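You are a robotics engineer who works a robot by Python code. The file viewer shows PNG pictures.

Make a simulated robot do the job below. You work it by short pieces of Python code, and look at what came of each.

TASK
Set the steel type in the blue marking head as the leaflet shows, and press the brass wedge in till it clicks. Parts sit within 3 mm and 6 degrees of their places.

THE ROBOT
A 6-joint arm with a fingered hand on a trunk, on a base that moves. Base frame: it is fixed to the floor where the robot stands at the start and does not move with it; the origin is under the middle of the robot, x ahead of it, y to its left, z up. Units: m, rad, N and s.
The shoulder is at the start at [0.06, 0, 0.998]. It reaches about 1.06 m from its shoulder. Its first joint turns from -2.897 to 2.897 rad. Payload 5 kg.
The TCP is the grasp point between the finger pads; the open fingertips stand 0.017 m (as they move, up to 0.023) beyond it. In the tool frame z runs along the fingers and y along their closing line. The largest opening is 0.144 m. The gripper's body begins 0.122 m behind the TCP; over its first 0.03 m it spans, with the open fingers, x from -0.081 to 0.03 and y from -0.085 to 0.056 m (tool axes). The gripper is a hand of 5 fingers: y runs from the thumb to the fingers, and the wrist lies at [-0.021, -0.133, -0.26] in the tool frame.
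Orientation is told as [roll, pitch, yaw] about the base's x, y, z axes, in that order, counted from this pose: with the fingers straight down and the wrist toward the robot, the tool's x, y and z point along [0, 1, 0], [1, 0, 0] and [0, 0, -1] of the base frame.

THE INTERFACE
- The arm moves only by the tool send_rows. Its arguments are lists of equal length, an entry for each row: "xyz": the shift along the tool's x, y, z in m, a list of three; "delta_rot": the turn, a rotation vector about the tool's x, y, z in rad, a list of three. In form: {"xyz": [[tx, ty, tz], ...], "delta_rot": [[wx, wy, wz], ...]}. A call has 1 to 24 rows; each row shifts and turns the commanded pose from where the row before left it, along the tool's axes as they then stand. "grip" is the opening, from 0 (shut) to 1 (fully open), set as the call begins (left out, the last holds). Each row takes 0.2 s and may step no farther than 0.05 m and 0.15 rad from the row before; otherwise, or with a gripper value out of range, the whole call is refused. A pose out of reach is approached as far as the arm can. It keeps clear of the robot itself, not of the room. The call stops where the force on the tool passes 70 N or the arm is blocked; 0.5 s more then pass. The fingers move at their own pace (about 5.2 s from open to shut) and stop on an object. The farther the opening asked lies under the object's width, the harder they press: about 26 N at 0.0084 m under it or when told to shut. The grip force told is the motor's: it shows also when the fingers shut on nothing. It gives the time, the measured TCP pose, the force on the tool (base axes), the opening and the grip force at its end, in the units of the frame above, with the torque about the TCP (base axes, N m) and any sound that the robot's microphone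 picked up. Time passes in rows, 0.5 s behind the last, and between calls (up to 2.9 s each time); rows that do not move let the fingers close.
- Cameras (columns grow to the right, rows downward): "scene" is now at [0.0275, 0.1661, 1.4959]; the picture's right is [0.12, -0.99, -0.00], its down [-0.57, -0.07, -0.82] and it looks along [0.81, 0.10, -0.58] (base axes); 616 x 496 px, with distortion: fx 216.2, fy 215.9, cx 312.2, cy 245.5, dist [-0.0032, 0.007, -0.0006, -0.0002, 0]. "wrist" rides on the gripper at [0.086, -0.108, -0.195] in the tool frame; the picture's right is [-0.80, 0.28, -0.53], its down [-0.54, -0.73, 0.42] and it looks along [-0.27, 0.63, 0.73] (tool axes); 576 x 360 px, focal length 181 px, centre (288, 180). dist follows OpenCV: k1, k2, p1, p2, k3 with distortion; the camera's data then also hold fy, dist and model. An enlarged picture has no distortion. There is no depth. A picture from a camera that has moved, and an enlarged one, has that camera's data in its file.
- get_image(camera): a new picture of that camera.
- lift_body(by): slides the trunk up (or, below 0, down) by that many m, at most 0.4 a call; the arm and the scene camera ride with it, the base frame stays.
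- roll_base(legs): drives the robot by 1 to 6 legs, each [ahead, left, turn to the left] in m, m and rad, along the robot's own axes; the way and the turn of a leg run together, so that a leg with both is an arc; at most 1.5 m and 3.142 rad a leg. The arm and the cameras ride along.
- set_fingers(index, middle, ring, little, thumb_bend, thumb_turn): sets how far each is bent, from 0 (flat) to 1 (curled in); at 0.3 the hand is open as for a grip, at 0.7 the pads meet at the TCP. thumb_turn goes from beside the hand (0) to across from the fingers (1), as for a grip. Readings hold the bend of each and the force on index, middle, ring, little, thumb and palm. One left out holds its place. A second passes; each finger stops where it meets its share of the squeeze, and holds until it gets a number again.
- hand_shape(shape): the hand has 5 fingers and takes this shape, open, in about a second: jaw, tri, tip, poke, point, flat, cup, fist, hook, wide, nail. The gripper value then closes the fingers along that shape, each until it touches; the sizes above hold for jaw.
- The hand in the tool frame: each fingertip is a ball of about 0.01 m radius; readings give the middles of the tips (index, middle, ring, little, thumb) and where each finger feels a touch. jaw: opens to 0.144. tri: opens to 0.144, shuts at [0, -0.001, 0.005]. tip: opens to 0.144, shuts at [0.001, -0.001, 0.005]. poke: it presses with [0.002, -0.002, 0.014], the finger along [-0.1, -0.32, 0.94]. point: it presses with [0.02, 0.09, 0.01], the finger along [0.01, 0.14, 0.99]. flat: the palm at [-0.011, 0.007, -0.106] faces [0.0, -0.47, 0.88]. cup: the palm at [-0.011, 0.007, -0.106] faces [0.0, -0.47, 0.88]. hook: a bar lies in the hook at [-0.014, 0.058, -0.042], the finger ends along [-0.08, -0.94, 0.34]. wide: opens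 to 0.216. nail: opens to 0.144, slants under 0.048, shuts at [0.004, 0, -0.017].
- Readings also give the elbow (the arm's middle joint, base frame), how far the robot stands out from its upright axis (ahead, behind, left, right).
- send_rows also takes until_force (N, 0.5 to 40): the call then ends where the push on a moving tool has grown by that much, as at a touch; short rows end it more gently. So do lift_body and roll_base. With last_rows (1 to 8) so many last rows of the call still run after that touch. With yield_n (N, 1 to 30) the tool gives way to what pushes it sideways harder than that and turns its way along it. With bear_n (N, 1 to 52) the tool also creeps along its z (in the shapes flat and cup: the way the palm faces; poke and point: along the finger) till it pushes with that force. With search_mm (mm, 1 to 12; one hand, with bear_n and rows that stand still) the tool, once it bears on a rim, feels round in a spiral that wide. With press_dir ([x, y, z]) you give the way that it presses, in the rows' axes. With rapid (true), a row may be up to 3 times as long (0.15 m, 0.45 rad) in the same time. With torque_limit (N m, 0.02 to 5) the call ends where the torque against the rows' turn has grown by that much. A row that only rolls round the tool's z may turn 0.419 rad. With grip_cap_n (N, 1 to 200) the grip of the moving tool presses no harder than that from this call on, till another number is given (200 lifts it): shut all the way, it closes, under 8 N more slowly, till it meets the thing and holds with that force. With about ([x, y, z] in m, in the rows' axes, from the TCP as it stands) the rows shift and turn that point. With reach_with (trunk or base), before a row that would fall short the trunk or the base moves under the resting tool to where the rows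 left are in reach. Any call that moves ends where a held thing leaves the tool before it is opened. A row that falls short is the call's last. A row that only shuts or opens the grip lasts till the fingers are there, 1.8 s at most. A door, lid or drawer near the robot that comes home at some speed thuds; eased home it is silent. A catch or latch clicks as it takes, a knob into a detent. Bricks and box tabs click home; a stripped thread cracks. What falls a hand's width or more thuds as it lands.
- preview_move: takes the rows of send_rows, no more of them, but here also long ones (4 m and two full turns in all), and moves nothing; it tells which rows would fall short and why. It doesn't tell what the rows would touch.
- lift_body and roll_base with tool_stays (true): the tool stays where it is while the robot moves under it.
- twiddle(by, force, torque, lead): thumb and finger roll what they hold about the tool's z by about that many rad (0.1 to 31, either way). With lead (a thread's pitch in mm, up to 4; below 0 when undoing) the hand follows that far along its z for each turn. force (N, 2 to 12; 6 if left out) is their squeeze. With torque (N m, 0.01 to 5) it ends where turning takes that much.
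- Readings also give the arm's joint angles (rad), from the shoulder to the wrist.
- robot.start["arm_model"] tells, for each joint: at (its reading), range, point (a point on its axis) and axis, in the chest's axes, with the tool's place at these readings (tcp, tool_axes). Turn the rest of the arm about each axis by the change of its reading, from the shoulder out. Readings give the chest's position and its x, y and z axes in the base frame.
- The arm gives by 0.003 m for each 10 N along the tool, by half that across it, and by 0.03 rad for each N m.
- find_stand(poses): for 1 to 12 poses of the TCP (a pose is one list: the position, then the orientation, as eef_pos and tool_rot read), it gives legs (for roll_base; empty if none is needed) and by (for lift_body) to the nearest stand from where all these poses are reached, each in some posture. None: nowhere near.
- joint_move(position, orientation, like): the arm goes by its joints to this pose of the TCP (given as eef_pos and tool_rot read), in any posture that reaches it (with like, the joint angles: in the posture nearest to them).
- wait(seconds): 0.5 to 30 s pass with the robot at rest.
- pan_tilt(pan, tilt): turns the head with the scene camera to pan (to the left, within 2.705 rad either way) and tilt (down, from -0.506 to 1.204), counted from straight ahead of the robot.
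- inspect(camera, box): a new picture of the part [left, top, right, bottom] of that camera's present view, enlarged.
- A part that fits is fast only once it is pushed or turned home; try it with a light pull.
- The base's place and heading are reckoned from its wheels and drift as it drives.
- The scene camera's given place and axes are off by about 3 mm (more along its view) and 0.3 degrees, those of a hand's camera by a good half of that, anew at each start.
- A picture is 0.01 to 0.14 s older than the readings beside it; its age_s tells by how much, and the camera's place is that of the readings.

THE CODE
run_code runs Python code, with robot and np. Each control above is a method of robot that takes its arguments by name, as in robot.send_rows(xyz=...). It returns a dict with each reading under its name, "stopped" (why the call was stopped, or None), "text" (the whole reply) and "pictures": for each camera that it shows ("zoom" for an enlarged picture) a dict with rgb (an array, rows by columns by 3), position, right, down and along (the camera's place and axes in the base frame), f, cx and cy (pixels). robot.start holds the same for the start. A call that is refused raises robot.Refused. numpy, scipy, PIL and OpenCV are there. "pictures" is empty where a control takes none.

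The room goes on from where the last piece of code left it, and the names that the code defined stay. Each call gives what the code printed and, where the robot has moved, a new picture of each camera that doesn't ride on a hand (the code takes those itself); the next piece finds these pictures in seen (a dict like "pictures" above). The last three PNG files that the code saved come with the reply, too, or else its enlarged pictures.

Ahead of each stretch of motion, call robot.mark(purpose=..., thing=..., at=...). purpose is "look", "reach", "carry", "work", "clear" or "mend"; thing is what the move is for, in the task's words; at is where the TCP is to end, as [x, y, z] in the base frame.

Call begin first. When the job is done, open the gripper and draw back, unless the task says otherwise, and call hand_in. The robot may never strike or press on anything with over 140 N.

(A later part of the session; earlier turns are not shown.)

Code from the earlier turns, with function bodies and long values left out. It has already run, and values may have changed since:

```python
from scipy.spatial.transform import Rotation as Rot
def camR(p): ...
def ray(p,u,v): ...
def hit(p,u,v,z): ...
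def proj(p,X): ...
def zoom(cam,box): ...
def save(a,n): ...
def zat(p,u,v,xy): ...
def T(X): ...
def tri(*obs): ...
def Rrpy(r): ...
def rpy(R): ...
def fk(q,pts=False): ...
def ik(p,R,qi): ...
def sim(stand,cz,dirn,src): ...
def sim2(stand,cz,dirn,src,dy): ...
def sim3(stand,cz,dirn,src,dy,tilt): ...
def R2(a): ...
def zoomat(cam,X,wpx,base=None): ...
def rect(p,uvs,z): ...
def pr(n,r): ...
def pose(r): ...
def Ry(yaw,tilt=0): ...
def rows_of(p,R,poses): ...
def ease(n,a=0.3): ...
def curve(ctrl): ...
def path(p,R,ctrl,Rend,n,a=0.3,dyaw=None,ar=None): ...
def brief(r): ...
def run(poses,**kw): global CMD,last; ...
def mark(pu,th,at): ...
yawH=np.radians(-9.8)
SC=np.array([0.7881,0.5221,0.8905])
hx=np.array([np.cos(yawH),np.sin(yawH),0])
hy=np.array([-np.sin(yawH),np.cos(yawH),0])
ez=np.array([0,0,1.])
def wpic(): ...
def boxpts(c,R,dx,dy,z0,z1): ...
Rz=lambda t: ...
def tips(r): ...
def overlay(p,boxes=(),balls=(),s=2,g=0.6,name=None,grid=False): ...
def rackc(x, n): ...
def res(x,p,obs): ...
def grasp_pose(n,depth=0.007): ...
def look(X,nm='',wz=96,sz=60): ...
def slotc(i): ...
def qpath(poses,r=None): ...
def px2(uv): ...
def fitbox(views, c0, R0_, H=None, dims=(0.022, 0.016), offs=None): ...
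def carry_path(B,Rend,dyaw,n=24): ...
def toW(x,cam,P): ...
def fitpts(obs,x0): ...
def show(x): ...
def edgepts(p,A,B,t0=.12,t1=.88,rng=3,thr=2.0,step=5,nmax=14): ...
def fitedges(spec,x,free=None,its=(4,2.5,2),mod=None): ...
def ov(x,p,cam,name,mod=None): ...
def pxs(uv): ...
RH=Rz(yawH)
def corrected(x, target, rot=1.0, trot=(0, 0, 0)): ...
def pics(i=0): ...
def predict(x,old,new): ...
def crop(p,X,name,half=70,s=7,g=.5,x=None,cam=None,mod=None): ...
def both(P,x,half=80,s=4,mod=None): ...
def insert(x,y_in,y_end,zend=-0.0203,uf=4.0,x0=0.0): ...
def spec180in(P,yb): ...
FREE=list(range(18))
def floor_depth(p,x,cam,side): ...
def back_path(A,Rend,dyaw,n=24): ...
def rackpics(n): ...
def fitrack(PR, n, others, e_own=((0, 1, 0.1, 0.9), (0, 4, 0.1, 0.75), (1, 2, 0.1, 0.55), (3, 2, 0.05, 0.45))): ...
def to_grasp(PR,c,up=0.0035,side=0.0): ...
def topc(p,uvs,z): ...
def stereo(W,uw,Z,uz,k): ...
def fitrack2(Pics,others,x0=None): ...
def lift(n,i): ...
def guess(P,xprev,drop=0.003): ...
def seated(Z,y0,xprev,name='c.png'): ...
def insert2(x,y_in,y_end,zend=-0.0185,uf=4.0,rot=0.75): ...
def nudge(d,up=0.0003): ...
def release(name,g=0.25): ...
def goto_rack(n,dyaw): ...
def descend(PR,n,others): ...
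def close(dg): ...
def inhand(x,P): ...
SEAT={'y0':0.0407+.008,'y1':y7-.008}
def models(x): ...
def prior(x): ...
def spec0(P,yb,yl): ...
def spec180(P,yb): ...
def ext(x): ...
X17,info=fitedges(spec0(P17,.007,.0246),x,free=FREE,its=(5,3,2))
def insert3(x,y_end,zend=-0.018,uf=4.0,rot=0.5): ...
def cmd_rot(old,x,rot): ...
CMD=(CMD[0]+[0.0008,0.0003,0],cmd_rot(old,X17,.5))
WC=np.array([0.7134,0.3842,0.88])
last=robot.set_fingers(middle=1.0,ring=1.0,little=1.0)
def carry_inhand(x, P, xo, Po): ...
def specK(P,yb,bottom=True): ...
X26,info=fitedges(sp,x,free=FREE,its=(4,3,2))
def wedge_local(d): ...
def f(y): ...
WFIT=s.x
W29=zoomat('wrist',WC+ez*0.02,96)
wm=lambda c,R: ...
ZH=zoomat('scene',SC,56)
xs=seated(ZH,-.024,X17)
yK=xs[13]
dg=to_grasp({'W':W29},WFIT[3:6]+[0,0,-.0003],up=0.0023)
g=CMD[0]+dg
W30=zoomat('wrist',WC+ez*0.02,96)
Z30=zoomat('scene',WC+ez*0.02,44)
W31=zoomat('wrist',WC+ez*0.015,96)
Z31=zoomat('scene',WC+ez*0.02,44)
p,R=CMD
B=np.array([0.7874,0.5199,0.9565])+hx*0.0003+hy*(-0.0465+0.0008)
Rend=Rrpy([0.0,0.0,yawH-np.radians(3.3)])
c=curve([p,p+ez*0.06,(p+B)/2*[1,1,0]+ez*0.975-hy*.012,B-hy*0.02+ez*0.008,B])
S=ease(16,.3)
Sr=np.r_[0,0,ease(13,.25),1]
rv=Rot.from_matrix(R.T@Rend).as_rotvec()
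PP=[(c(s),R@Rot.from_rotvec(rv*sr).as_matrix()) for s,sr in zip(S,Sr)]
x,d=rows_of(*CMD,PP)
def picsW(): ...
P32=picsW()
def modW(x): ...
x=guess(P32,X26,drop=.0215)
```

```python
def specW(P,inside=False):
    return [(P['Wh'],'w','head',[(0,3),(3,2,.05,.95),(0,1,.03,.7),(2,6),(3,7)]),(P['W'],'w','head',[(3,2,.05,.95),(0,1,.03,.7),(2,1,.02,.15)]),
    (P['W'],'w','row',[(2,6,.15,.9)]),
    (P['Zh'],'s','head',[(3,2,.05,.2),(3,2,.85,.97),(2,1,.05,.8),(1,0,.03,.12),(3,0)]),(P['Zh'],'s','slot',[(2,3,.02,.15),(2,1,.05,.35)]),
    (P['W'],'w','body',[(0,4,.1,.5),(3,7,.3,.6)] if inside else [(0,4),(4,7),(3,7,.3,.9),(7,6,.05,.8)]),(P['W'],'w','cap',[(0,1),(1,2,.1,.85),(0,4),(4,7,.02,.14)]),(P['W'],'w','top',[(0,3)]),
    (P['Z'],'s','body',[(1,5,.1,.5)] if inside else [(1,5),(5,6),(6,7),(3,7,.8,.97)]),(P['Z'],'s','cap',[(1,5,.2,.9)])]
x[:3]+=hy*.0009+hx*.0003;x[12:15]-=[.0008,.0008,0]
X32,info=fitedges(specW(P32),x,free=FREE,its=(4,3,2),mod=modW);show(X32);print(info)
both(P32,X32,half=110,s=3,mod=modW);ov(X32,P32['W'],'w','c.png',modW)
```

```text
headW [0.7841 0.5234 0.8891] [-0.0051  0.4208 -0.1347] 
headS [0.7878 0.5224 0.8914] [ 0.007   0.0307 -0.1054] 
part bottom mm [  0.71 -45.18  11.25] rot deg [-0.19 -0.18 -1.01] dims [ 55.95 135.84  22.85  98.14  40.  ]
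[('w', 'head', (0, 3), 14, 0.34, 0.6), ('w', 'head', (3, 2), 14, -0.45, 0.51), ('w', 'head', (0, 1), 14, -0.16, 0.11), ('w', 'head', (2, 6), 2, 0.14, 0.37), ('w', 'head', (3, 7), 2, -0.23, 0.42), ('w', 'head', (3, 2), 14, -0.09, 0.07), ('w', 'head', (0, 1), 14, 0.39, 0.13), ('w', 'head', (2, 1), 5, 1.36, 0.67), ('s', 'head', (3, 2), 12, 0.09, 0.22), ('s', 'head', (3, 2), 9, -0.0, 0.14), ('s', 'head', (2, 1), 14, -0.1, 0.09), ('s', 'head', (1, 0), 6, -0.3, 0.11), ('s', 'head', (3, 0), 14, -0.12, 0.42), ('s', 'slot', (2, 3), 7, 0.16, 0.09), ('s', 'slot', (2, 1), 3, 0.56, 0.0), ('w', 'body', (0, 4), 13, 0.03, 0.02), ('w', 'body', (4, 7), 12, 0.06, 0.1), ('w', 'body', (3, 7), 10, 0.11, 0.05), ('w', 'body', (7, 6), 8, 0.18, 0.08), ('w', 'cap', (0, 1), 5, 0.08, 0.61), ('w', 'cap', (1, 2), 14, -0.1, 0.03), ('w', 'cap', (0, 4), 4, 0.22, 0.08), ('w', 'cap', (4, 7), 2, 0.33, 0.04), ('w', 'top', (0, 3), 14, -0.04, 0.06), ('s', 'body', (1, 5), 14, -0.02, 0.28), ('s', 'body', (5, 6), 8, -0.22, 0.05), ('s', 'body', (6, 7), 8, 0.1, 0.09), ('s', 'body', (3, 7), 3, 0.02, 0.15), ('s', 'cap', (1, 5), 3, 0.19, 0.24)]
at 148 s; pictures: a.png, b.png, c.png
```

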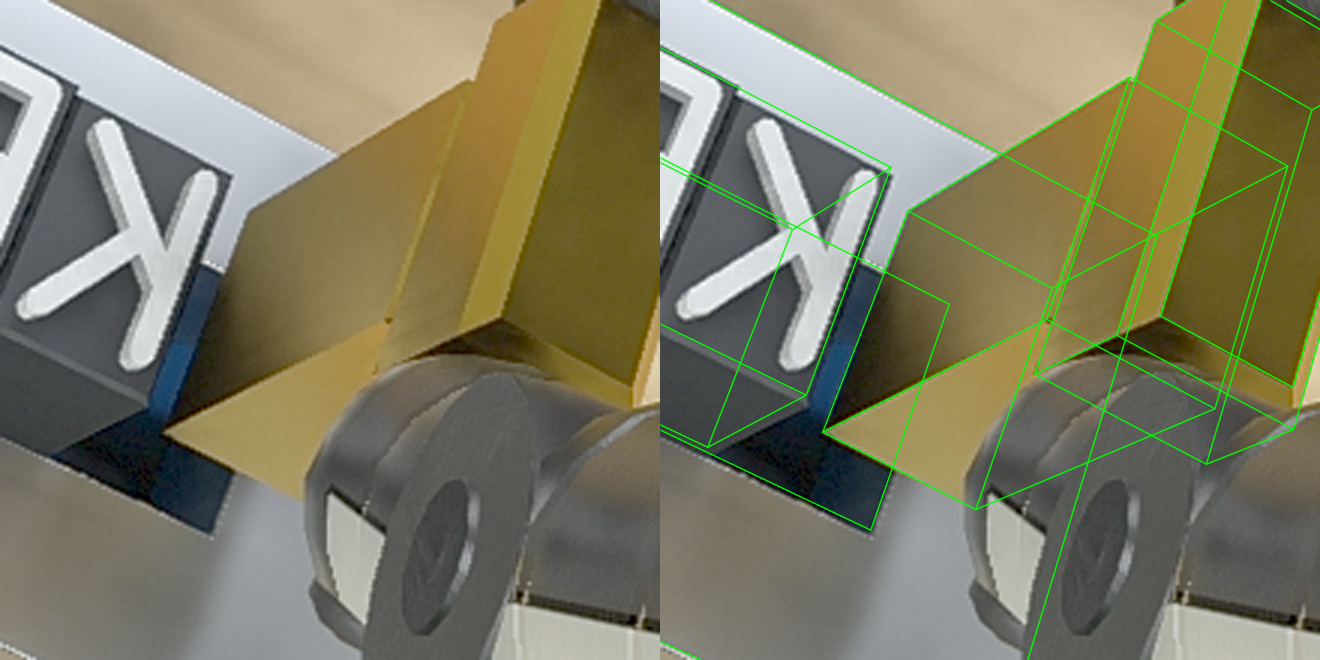

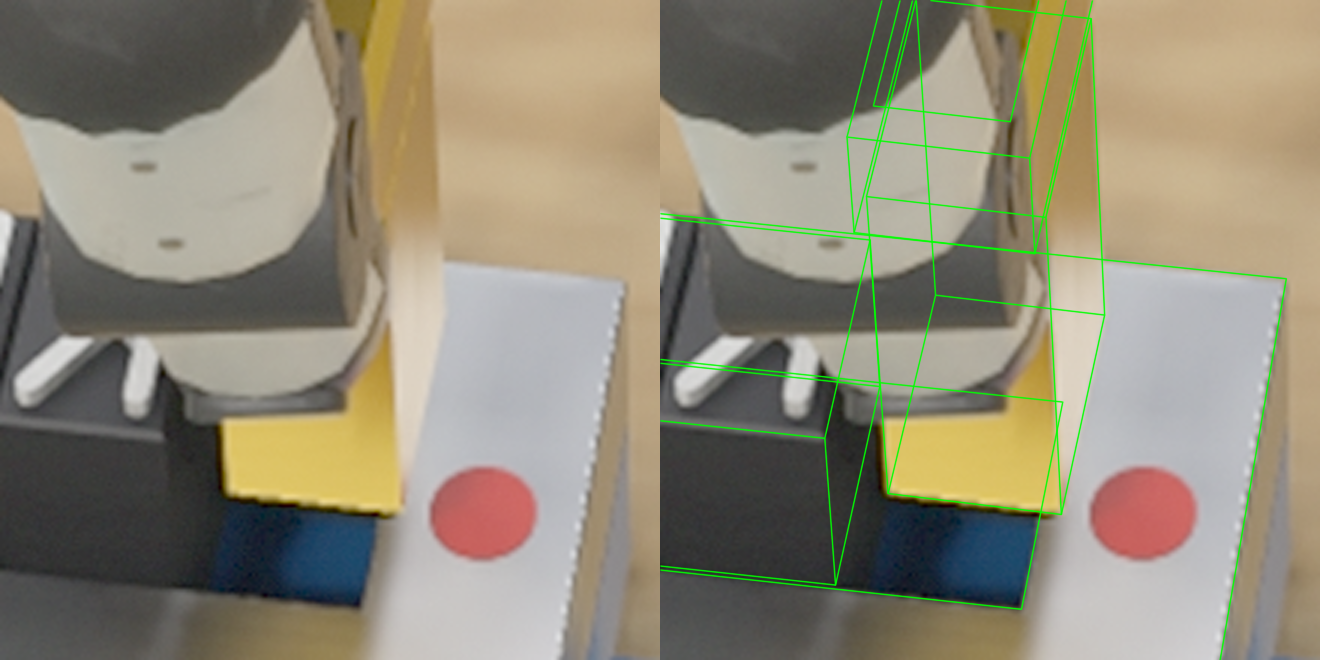

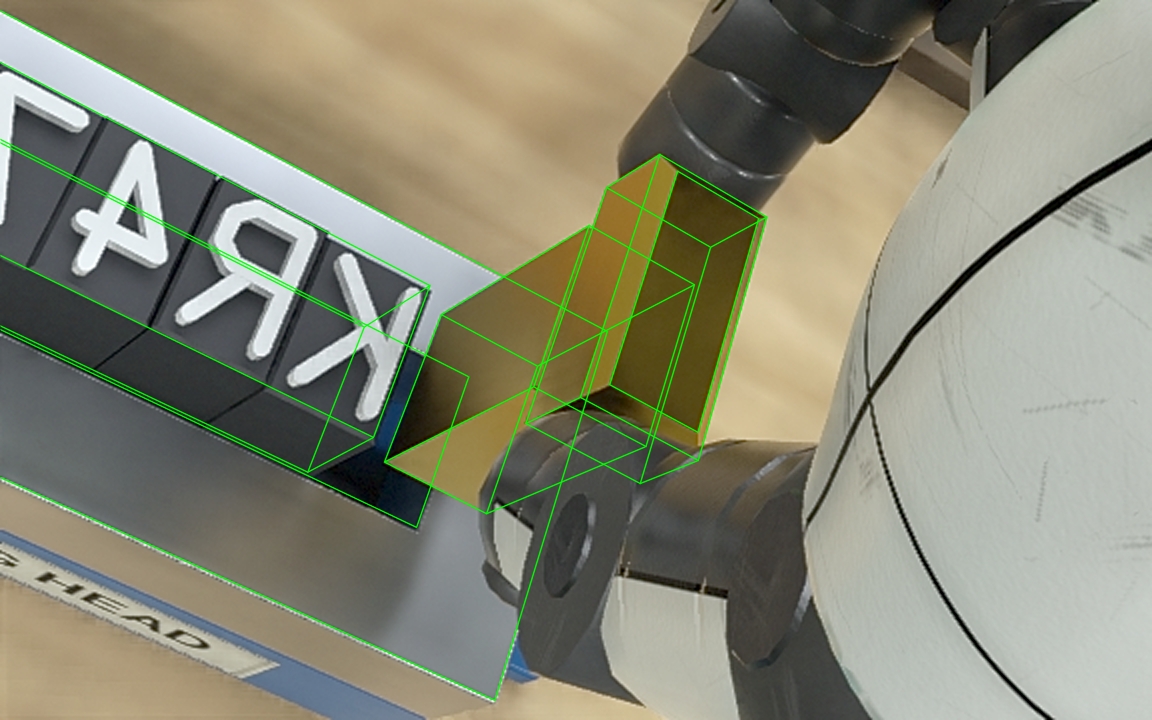

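```python
old=CMD;oldW=CMD
PSEAT=corrected(X32,[0,-.0405,-.018],rot=.8)
insert2(X32,-.0406,-.0405,zend=-0.018,uf=6.0,rot=0.8);print(last['text'])
P33=picsW()
x=X32.copy();b=toW(X32,'w',X32[12:15])[0];b=P33['W']['position']+camR(P33['W'])@camR(P32['W']).T@(b-P32['W']['position']);x[12:15]=RH.T@(b-x[:3]);x[15:18]=0;show(x)
ov(x,P33['W'],'w','a.png',modW);overlay(P33['W'],name='b.png');ov(x,P33['Z'],'s','c.png',modW)
```

```text
t 150.5 stopped None pos [0.7798, 0.4808, 0.929] rot [-0.001, 0.006, -0.21] F [-0.1, 1.1, 2.7] w 0.0258 ff [19.9, 0.0, 0.1, 0.0, 20.6, 0.0] 
 tips [0.0007, 0.0222, 0.0058] [0.0001, -0.0256, 0.0042] q [-0.745, -0.136, 0.0, 2.21, -0.916, 0.831, 1.025] chest [0.277, 0.2975, 0.9985]
   touch [[0.0013, 0.015, 0.0063], None, None, None, [0.0009, -0.0171, 0.0037]]
   joints allow a turn about the tool's z of [3.316, -0.349]
 cmd [0.7802 0.4794 0.9272] [ 0.0026  0.0027 -0.2146]
time: 150.5
eef_pos: [0.7798, 0.4808, 0.929]
tool_rot: [-0.001, 0.006, -0.21]
force: [-0.1, 1.1, 2.7]
ft_torque: [0.02, 0.04, 0.0]
grip_width: 0.0258
finger_force: 20.0
shape: tip
bend: [0.63, 1.0, 1.0, 1.0, 0.62, 1.0]
finger forces: [19.9, 0.0, 0.1, 0.0, 20.6, 0.0]
fingertips: [[0.0007, 0.0222, 0.0058], [-0.012, -0.0031, -0.0828], [-0.0353, -0.0062, -0.0927], [-0.0538, -0.008, -0.1003], [0.0001, -0.0256, 0.0042]]
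touch: [[0.0013, 0.015, 0.0063], -, -, -, [0.0009, -0.0171, 0.0037]]
joint angles: [-0.745, -0.136, 0.0, 2.21, -0.916, 0.831, 1.025]
elbow: [0.3279, 0.2839, 1.3533]
joints allow a turn about the tool's z of: [3.316, -0.349]
trunk travel left (down, up): [-0.407, 0.183]
robot x, y, heading: [0.2767, 0.2977, -0.175]
stands out: [0.525, 0.319, 0.377, 0.319]
chest position: [0.277, 0.2975, 0.9985]
chest axes: [[0.985, -0.1724, -0.0002], [0.1724, 0.985, -0.0009], [0.0003, 0.0009, 1.0]]
head pan, tilt: [0.124, 0.616]
headW [0.7841 0.5234 0.8891] [-0.0051  0.4208 -0.1347] 
headS [0.7878 0.5224 0.8914] [ 0.007   0.0307 -0.1054] 
part bottom mm [ -0.09 -43.   -16.95] rot deg [0. 0. 0.] dims [ 55.95 135.84  22.85  98.14  40.  ]
at 151 s; pictures: scene, a.png, b.png, c.png
```

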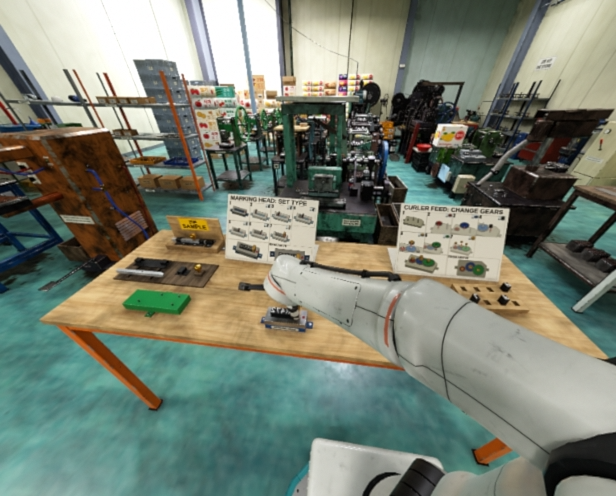

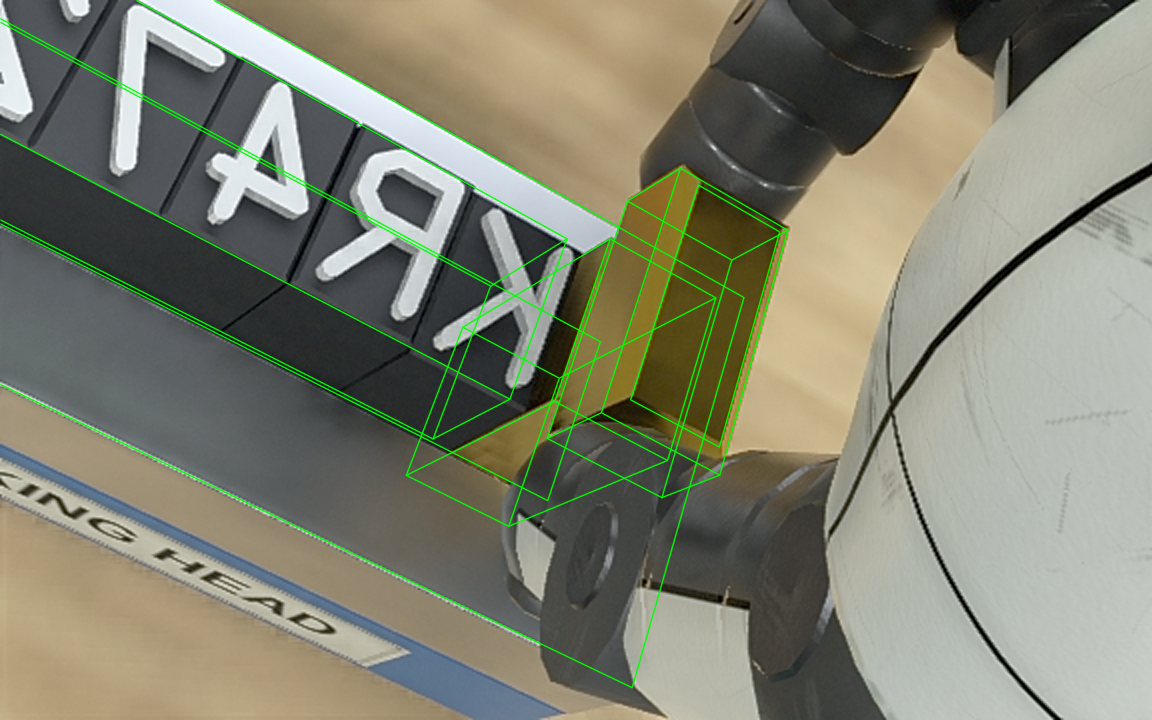

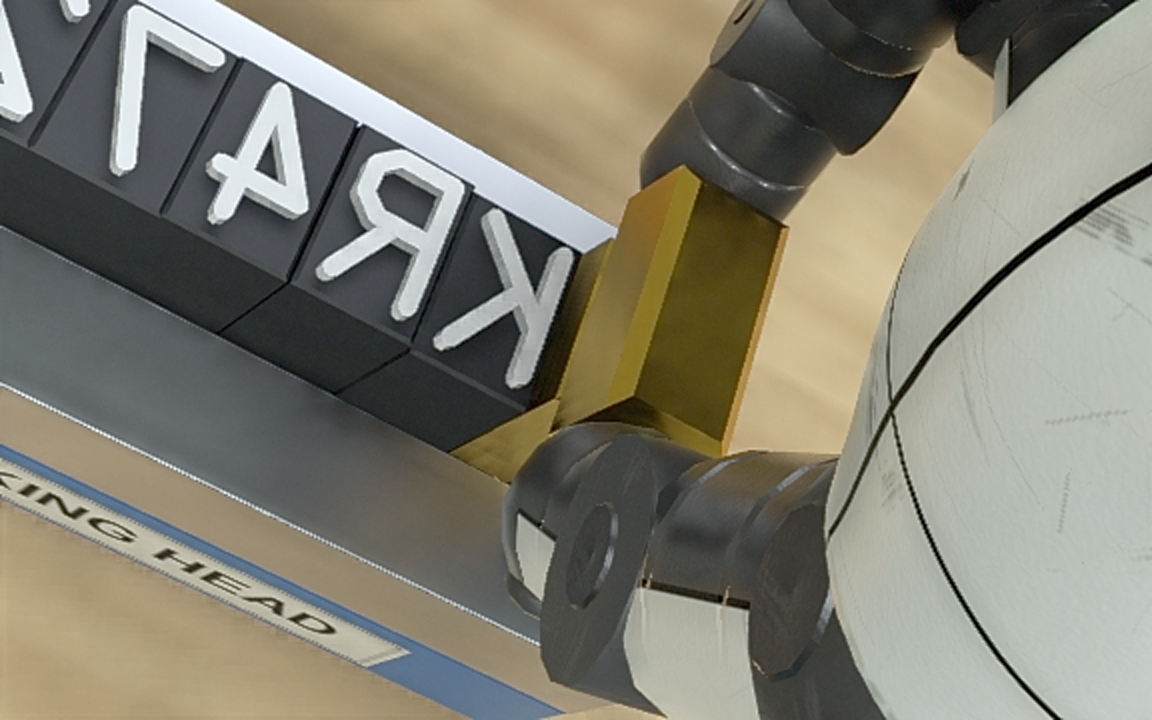

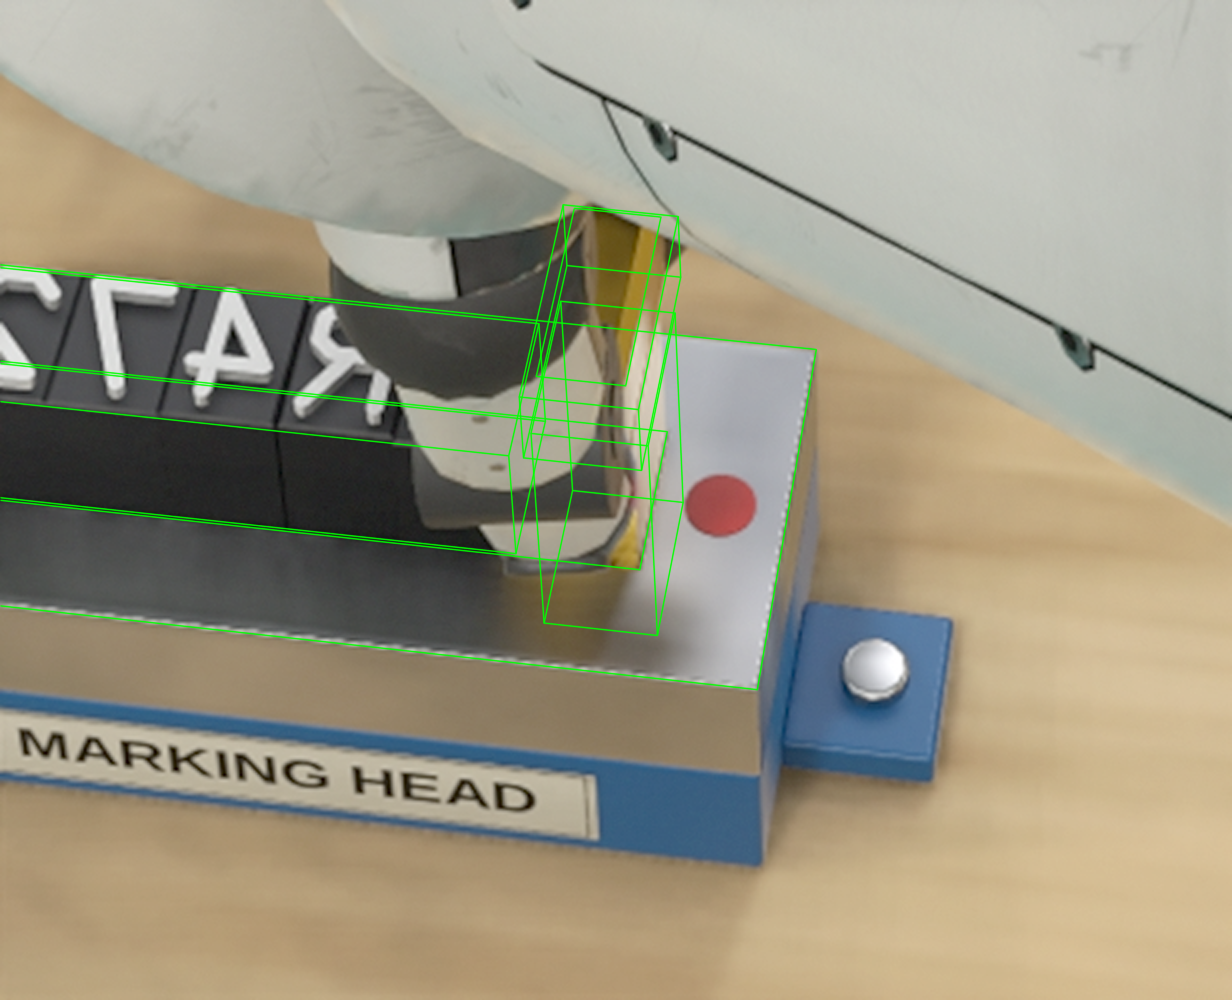

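```python
p,R=CMD
mark('work','brass wedge',p-ez*0.002)
run([(p-ez*0.001*k,R) for k in range(1,10)],until_force=20.0);print(last['text'])
P34=picsW();overlay(P34['W'],name='a.png');overlay(P34['Z'],name='b.png',g=.8);
```

```text
t 152.6 stopped None pos [0.7792, 0.4804, 0.926] rot [0.002, 0.005, -0.212] F [-3.0, -2.9, 17.8] w 0.0272 ff [20.4, 0.0, 0.1, 0.0, 23.8, 0.0] 
 tips [0.0012, 0.0211, 0.0042] [0.0002, -0.0253, 0.0033] q [-0.745, -0.133, 0.0, 2.215, -0.922, 0.819, 1.04] chest [0.2758, 0.2968, 0.9996]
   touch [[0.0005, 0.0144, 0.0053], None, None, None, [0.0003, -0.018, 0.0039]]
   joints allow a turn about the tool's z of [3.316, -0.349]
   heard snap
 cmd [0.7802 0.4794 0.9182] [ 0.0026  0.0027 -0.2146]
time: 152.6
eef_pos: [0.7792, 0.4804, 0.926]
tool_rot: [0.002, 0.005, -0.212]
force: [-3.0, -2.9, 17.8]
ft_torque: [0.01, 0.1, -0.05]
grip_width: 0.0272
finger_force: 19.7
shape: tip
bend: [0.64, 1.0, 1.0, 1.0, 0.61, 1.0]
finger forces: [20.4, 0.0, 0.1, 0.0, 23.8, 0.0]
fingertips: [[0.0012, 0.0211, 0.0042], [-0.012, -0.0031, -0.0828], [-0.0353, -0.0062, -0.0927], [-0.0538, -0.008, -0.1003], [0.0002, -0.0253, 0.0033]]
touch: [[0.0005, 0.0144, 0.0053], -, -, -, [0.0003, -0.018, 0.0039]]
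joint angles: [-0.745, -0.133, 0.0, 2.215, -0.922, 0.819, 1.04]
elbow: [0.326, 0.2819, 1.3529]
joints allow a turn about the tool's z of: [3.316, -0.349]
trunk travel left (down, up): [-0.407, 0.183]
robot x, y, heading: [0.2767, 0.2977, -0.175]
stands out: [0.525, 0.319, 0.377, 0.319]
chest position: [0.2758, 0.2968, 0.9996]
chest axes: [[0.985, -0.1724, 0.0006], [0.1724, 0.985, -0.0004], [-0.0005, 0.0005, 1.0]]
head pan, tilt: [0.124, 0.616]
heard: snap
at 153 s; pictures: scene, a.png, b.png
```

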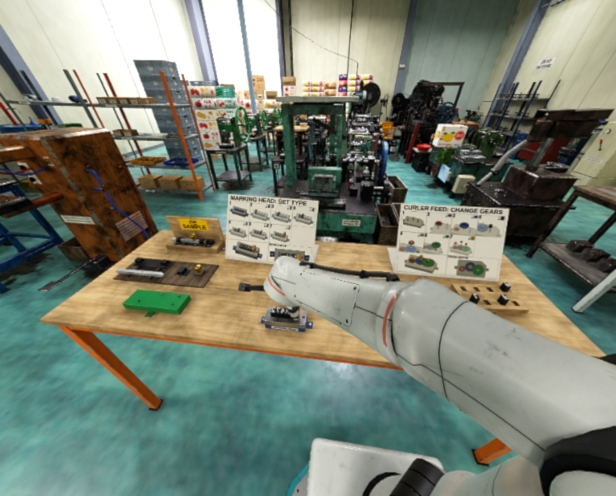

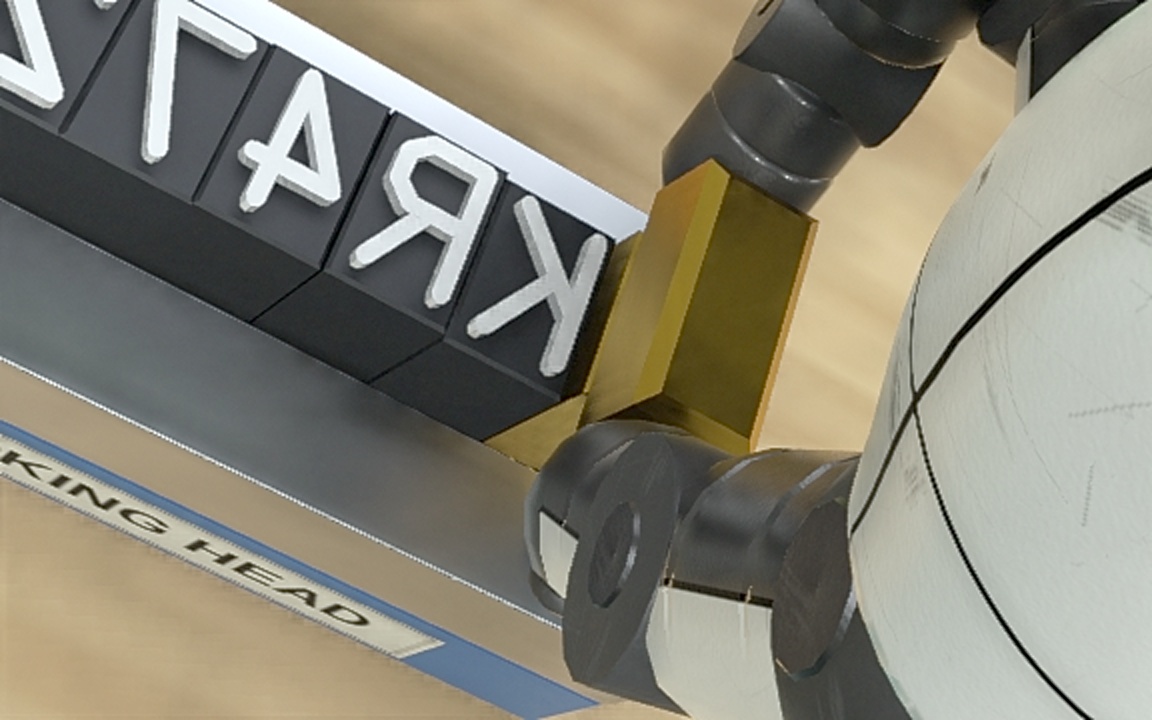

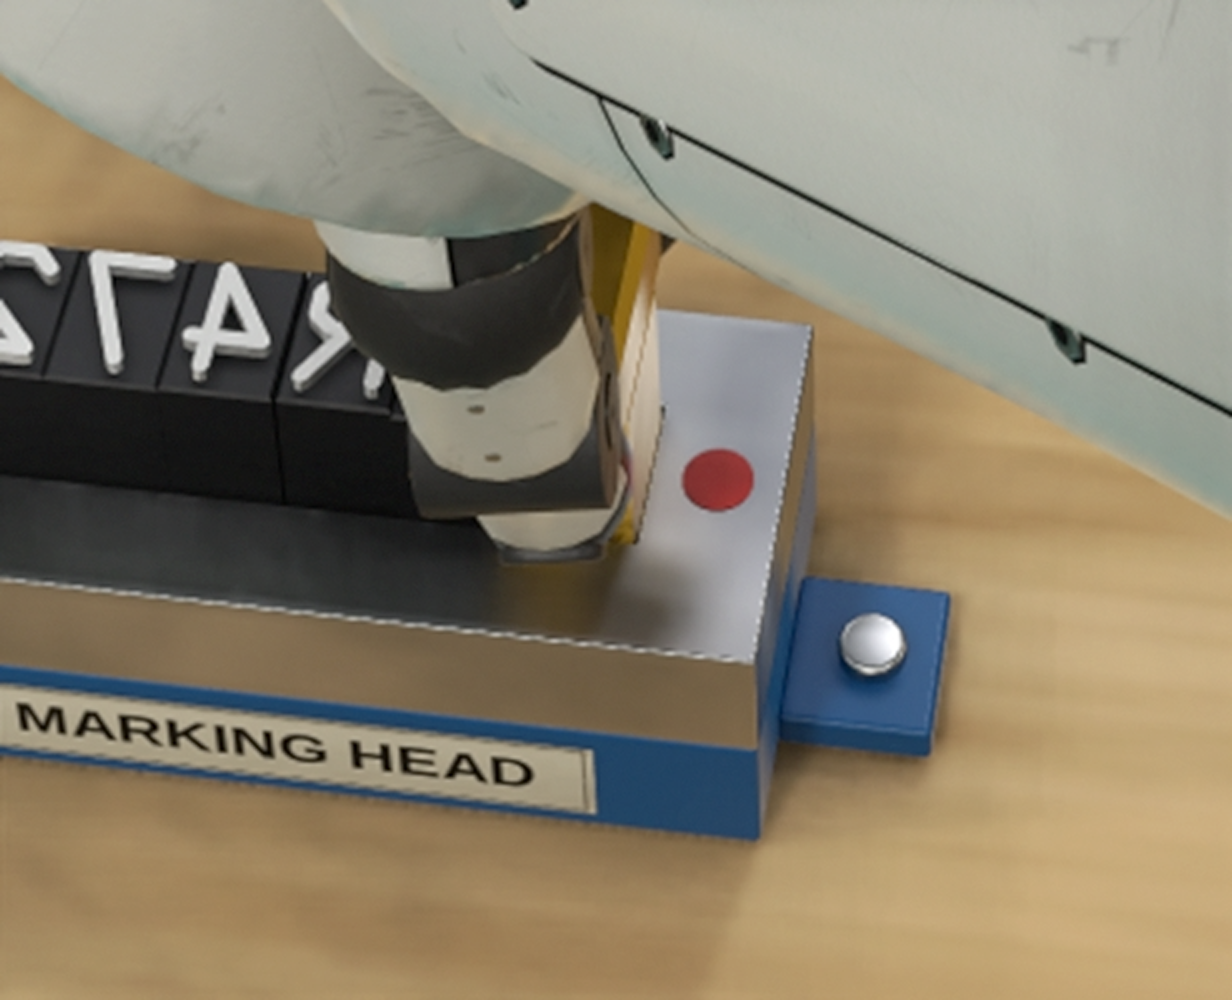

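```python
p,R=CMD
mark('work','brass wedge',p+ez*0.01)
run([(p+ez*d,R) for d in (0.003,0.006,0.008,0.0092,0.010,0.010,0.010,0.010)]);print(last['text'])
P35=picsW();overlay(P35['W'],name='a.png');
```

```text
t 154.2 stopped None pos [0.779, 0.4808, 0.9284] rot [-0.001, 0.006, -0.213] F [-0.8, 0.1, -1.6] w 0.0272 ff [19.4, 0.1, 0.0, 0.0, 19.9, 0.0] 
 tips [0.0012, 0.0211, 0.0042] [0.0002, -0.0253, 0.0033] q [-0.747, -0.136, 0.0, 2.211, -0.918, 0.829, 1.028] chest [0.2763, 0.2983, 0.9972]
   mean force [-0.57, -0.06, -1.4]
   touch [[0.0016, 0.0142, 0.0063], None, None, None, [0.0007, -0.0181, 0.0039]]
   joints allow a turn about the tool's z of [3.316, -0.349]
 cmd [0.7802 0.4794 0.9282] [ 0.0026  0.0027 -0.2146]
time: 154.2
eef_pos: [0.779, 0.4808, 0.9284]
tool_rot: [-0.001, 0.006, -0.213]
force: [-0.8, 0.1, -1.6]
mean force: [-0.57, -0.06, -1.4]
ft_torque: [-0.03, -0.02, 0.01]
grip_width: 0.0272
finger_force: 19.7
shape: tip
bend: [0.63, 1.0, 1.0, 1.0, 0.61, 1.0]
finger forces: [19.4, 0.1, 0.0, 0.0, 19.9, 0.0]
fingertips: [[0.0012, 0.0211, 0.0042], [-0.012, -0.0031, -0.0828], [-0.0353, -0.0062, -0.0927], [-0.0538, -0.008, -0.1003], [0.0002, -0.0253, 0.0033]]
touch: [[0.0016, 0.0142, 0.0063], -, -, -, [0.0007, -0.0181, 0.0039]]
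joint angles: [-0.747, -0.136, 0.0, 2.211, -0.918, 0.829, 1.028]
elbow: [0.3297, 0.2801, 1.354]
joints allow a turn about the tool's z of: [3.316, -0.349]
trunk travel left (down, up): [-0.407, 0.183]
robot x, y, heading: [0.2767, 0.2977, -0.175]
stands out: [0.525, 0.319, 0.378, 0.319]
chest position: [0.2763, 0.2983, 0.9972]
chest axes: [[0.985, -0.1723, -0.0003], [0.1723, 0.985, -0.001], [0.0005, 0.0009, 1.0]]
head pan, tilt: [0.124, 0.616]
at 154 s; pictures: scene, a.png
```

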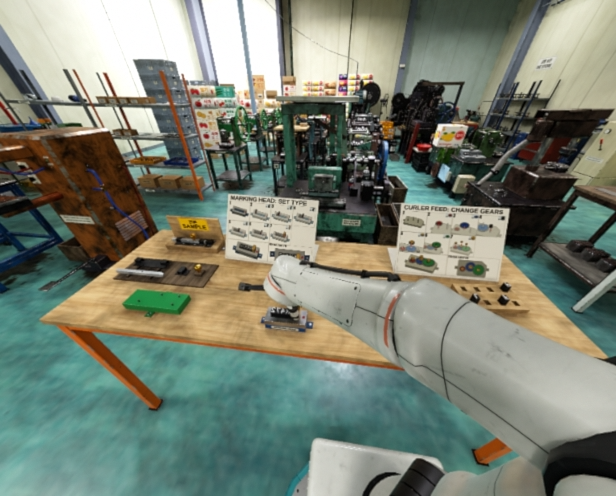

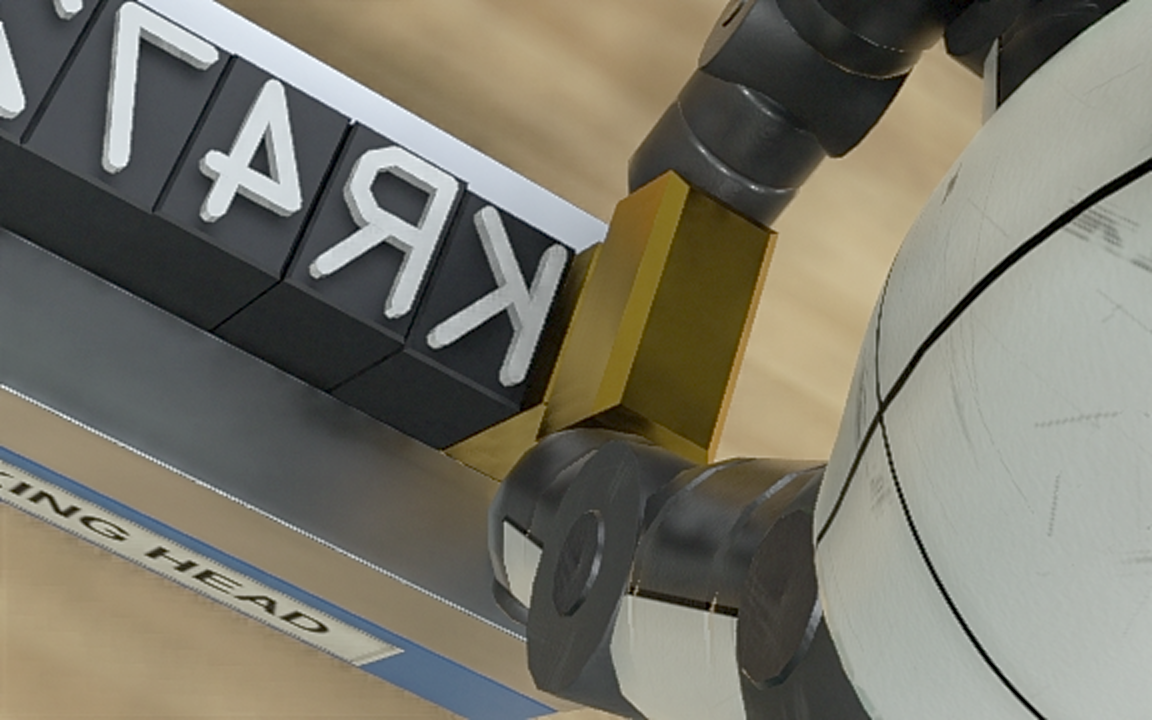

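```python
p,R=CMD
run([(p+ez*d,R) for d in (0.001,0.0018,0.0018,0.0018,0.0018)]);print(last['text'])
P36=picsW();overlay(P36['W'],name='a.png');
```

```text
t 155.3 stopped None pos [0.7791, 0.4807, 0.9285] rot [-0.003, 0.008, -0.213] F [-0.9, 0.3, -3.5] w 0.0266 ff [18.5, 0.1, 0.0, 0.0, 20.1, 0.0] 
 tips [0.0012, 0.0211, 0.0042] [0.0002, -0.0253, 0.0033] q [-0.745, -0.136, 0.0, 2.211, -0.918, 0.829, 1.026] chest [0.2763, 0.2984, 0.9972]
   mean force [-1.34, 0.49, -3.71]
   touch [[0.0012, 0.0142, 0.006], None, None, None, [0.0008, -0.0184, 0.0031]]
   joints allow a turn about the tool's z of [3.316, -0.349]
 cmd [0.7802 0.4794 0.93  ] [ 0.0026  0.0027 -0.2146]
time: 155.3
eef_pos: [0.7791, 0.4807, 0.9285]
tool_rot: [-0.003, 0.008, -0.213]
force: [-0.9, 0.3, -3.5]
mean force: [-1.34, 0.49, -3.71]
ft_torque: [0.01, 0.02, 0.0]
grip_width: 0.0266
finger_force: 19.9
shape: tip
bend: [0.63, 1.0, 1.0, 1.0, 0.61, 1.0]
finger forces: [18.5, 0.1, 0.0, 0.0, 20.1, 0.0]
fingertips: [[0.0012, 0.0211, 0.0042], [-0.012, -0.0031, -0.0828], [-0.0353, -0.0062, -0.0927], [-0.0538, -0.008, -0.1003], [0.0002, -0.0253, 0.0033]]
touch: [[0.0012, 0.0142, 0.006], -, -, -, [0.0008, -0.0184, 0.0031]]
joint angles: [-0.745, -0.136, 0.0, 2.211, -0.918, 0.829, 1.026]
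elbow: [0.3297, 0.2801, 1.354]
joints allow a turn about the tool's z of: [3.316, -0.349]
trunk travel left (down, up): [-0.407, 0.183]
robot x, y, heading: [0.2767, 0.2977, -0.175]
stands out: [0.526, 0.319, 0.378, 0.319]
chest position: [0.2763, 0.2984, 0.9972]
chest axes: [[0.985, -0.1724, -0.0004], [0.1724, 0.985, -0.0011], [0.0005, 0.001, 1.0]]
head pan, tilt: [0.124, 0.616]
at 155 s; pictures: scene, a.png
```

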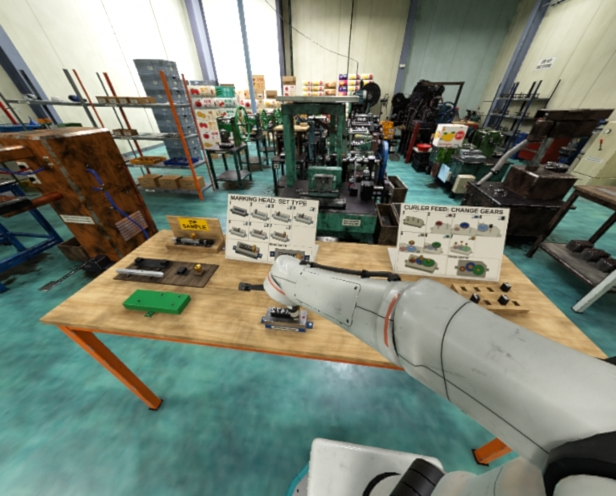

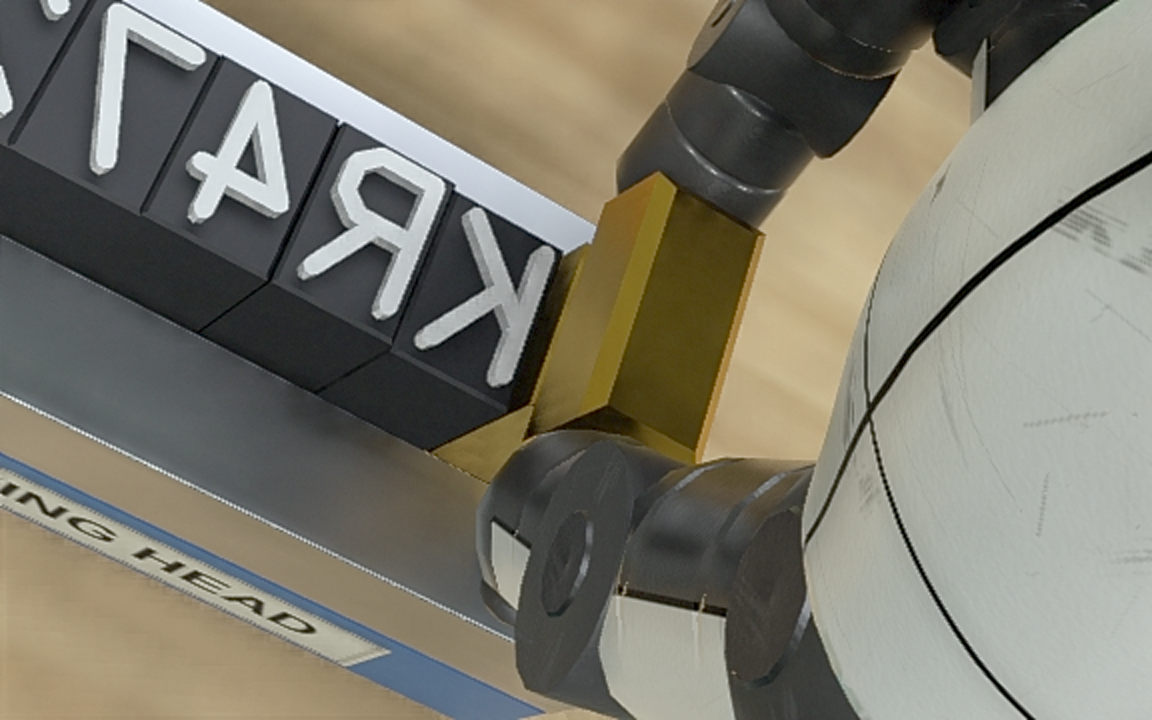

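```python
p,R=CMD
E=p-hy*0.22-hx*0.01+ez*0.15
PP=[(p-ez*0.0015,R),(p-ez*0.0015,R),(p,R)]+path(p,R,[p+ez*0.07,p+ez*0.12-hy*0.05,E],R,16)
x,d=rows_of(*CMD,PP);t=robot.preview_move(xyz=x,delta_rot=d)['text'];print(t)
assert t.startswith('every row is in reach')
mark('clear','brass wedge',E)
run(PP,grip=1.0,grip_cap_n=200)
ZF=zoomat('scene',SC+ez*.008,56);overlay(ZF,name='a.png',g=.8)
w=wpic();WF=zoomat('wrist',SC+ez*.015,144,w);overlay(WF,name='b.png',g=.8)
ZA=zoom('scene',[210,130,600,440]);overlay(ZA,name='c.png',g=1);
```

```text
every row is in reach
fingertips at the last pose, as now bent (base frame): [[0.754, 0.262, 1.075], [0.728, 0.255, 1.163], [0.72, 0.232, 1.173], [0.714, 0.216, 1.18], [0.707, 0.271, 1.076]]
t 160.0 stopped None pos [0.7324, 0.267, 1.0812] rot [-0.001, 0.006, -0.213] F [-0.3, 0.3, 0.7] w 0.1385 ff [0.0, 0.1, 0.1, 0.0, 0.0, 0.0] 
 tips [-0.0003, 0.0805, 0.0032] [0.0001, -0.0828, 0.0028] q [-0.122, -0.538, 0.0, 2.154, -0.405, 1.049, -0.075] chest [0.2759, 0.2978, 0.9972]
   joints allow a turn about the tool's z of [2.269, -2.094]
 cmd [0.7329 0.2643 1.08  ] [ 0.0026  0.0027 -0.2146]
at 160 s; pictures: scene, a.png, b.png, c.png
```

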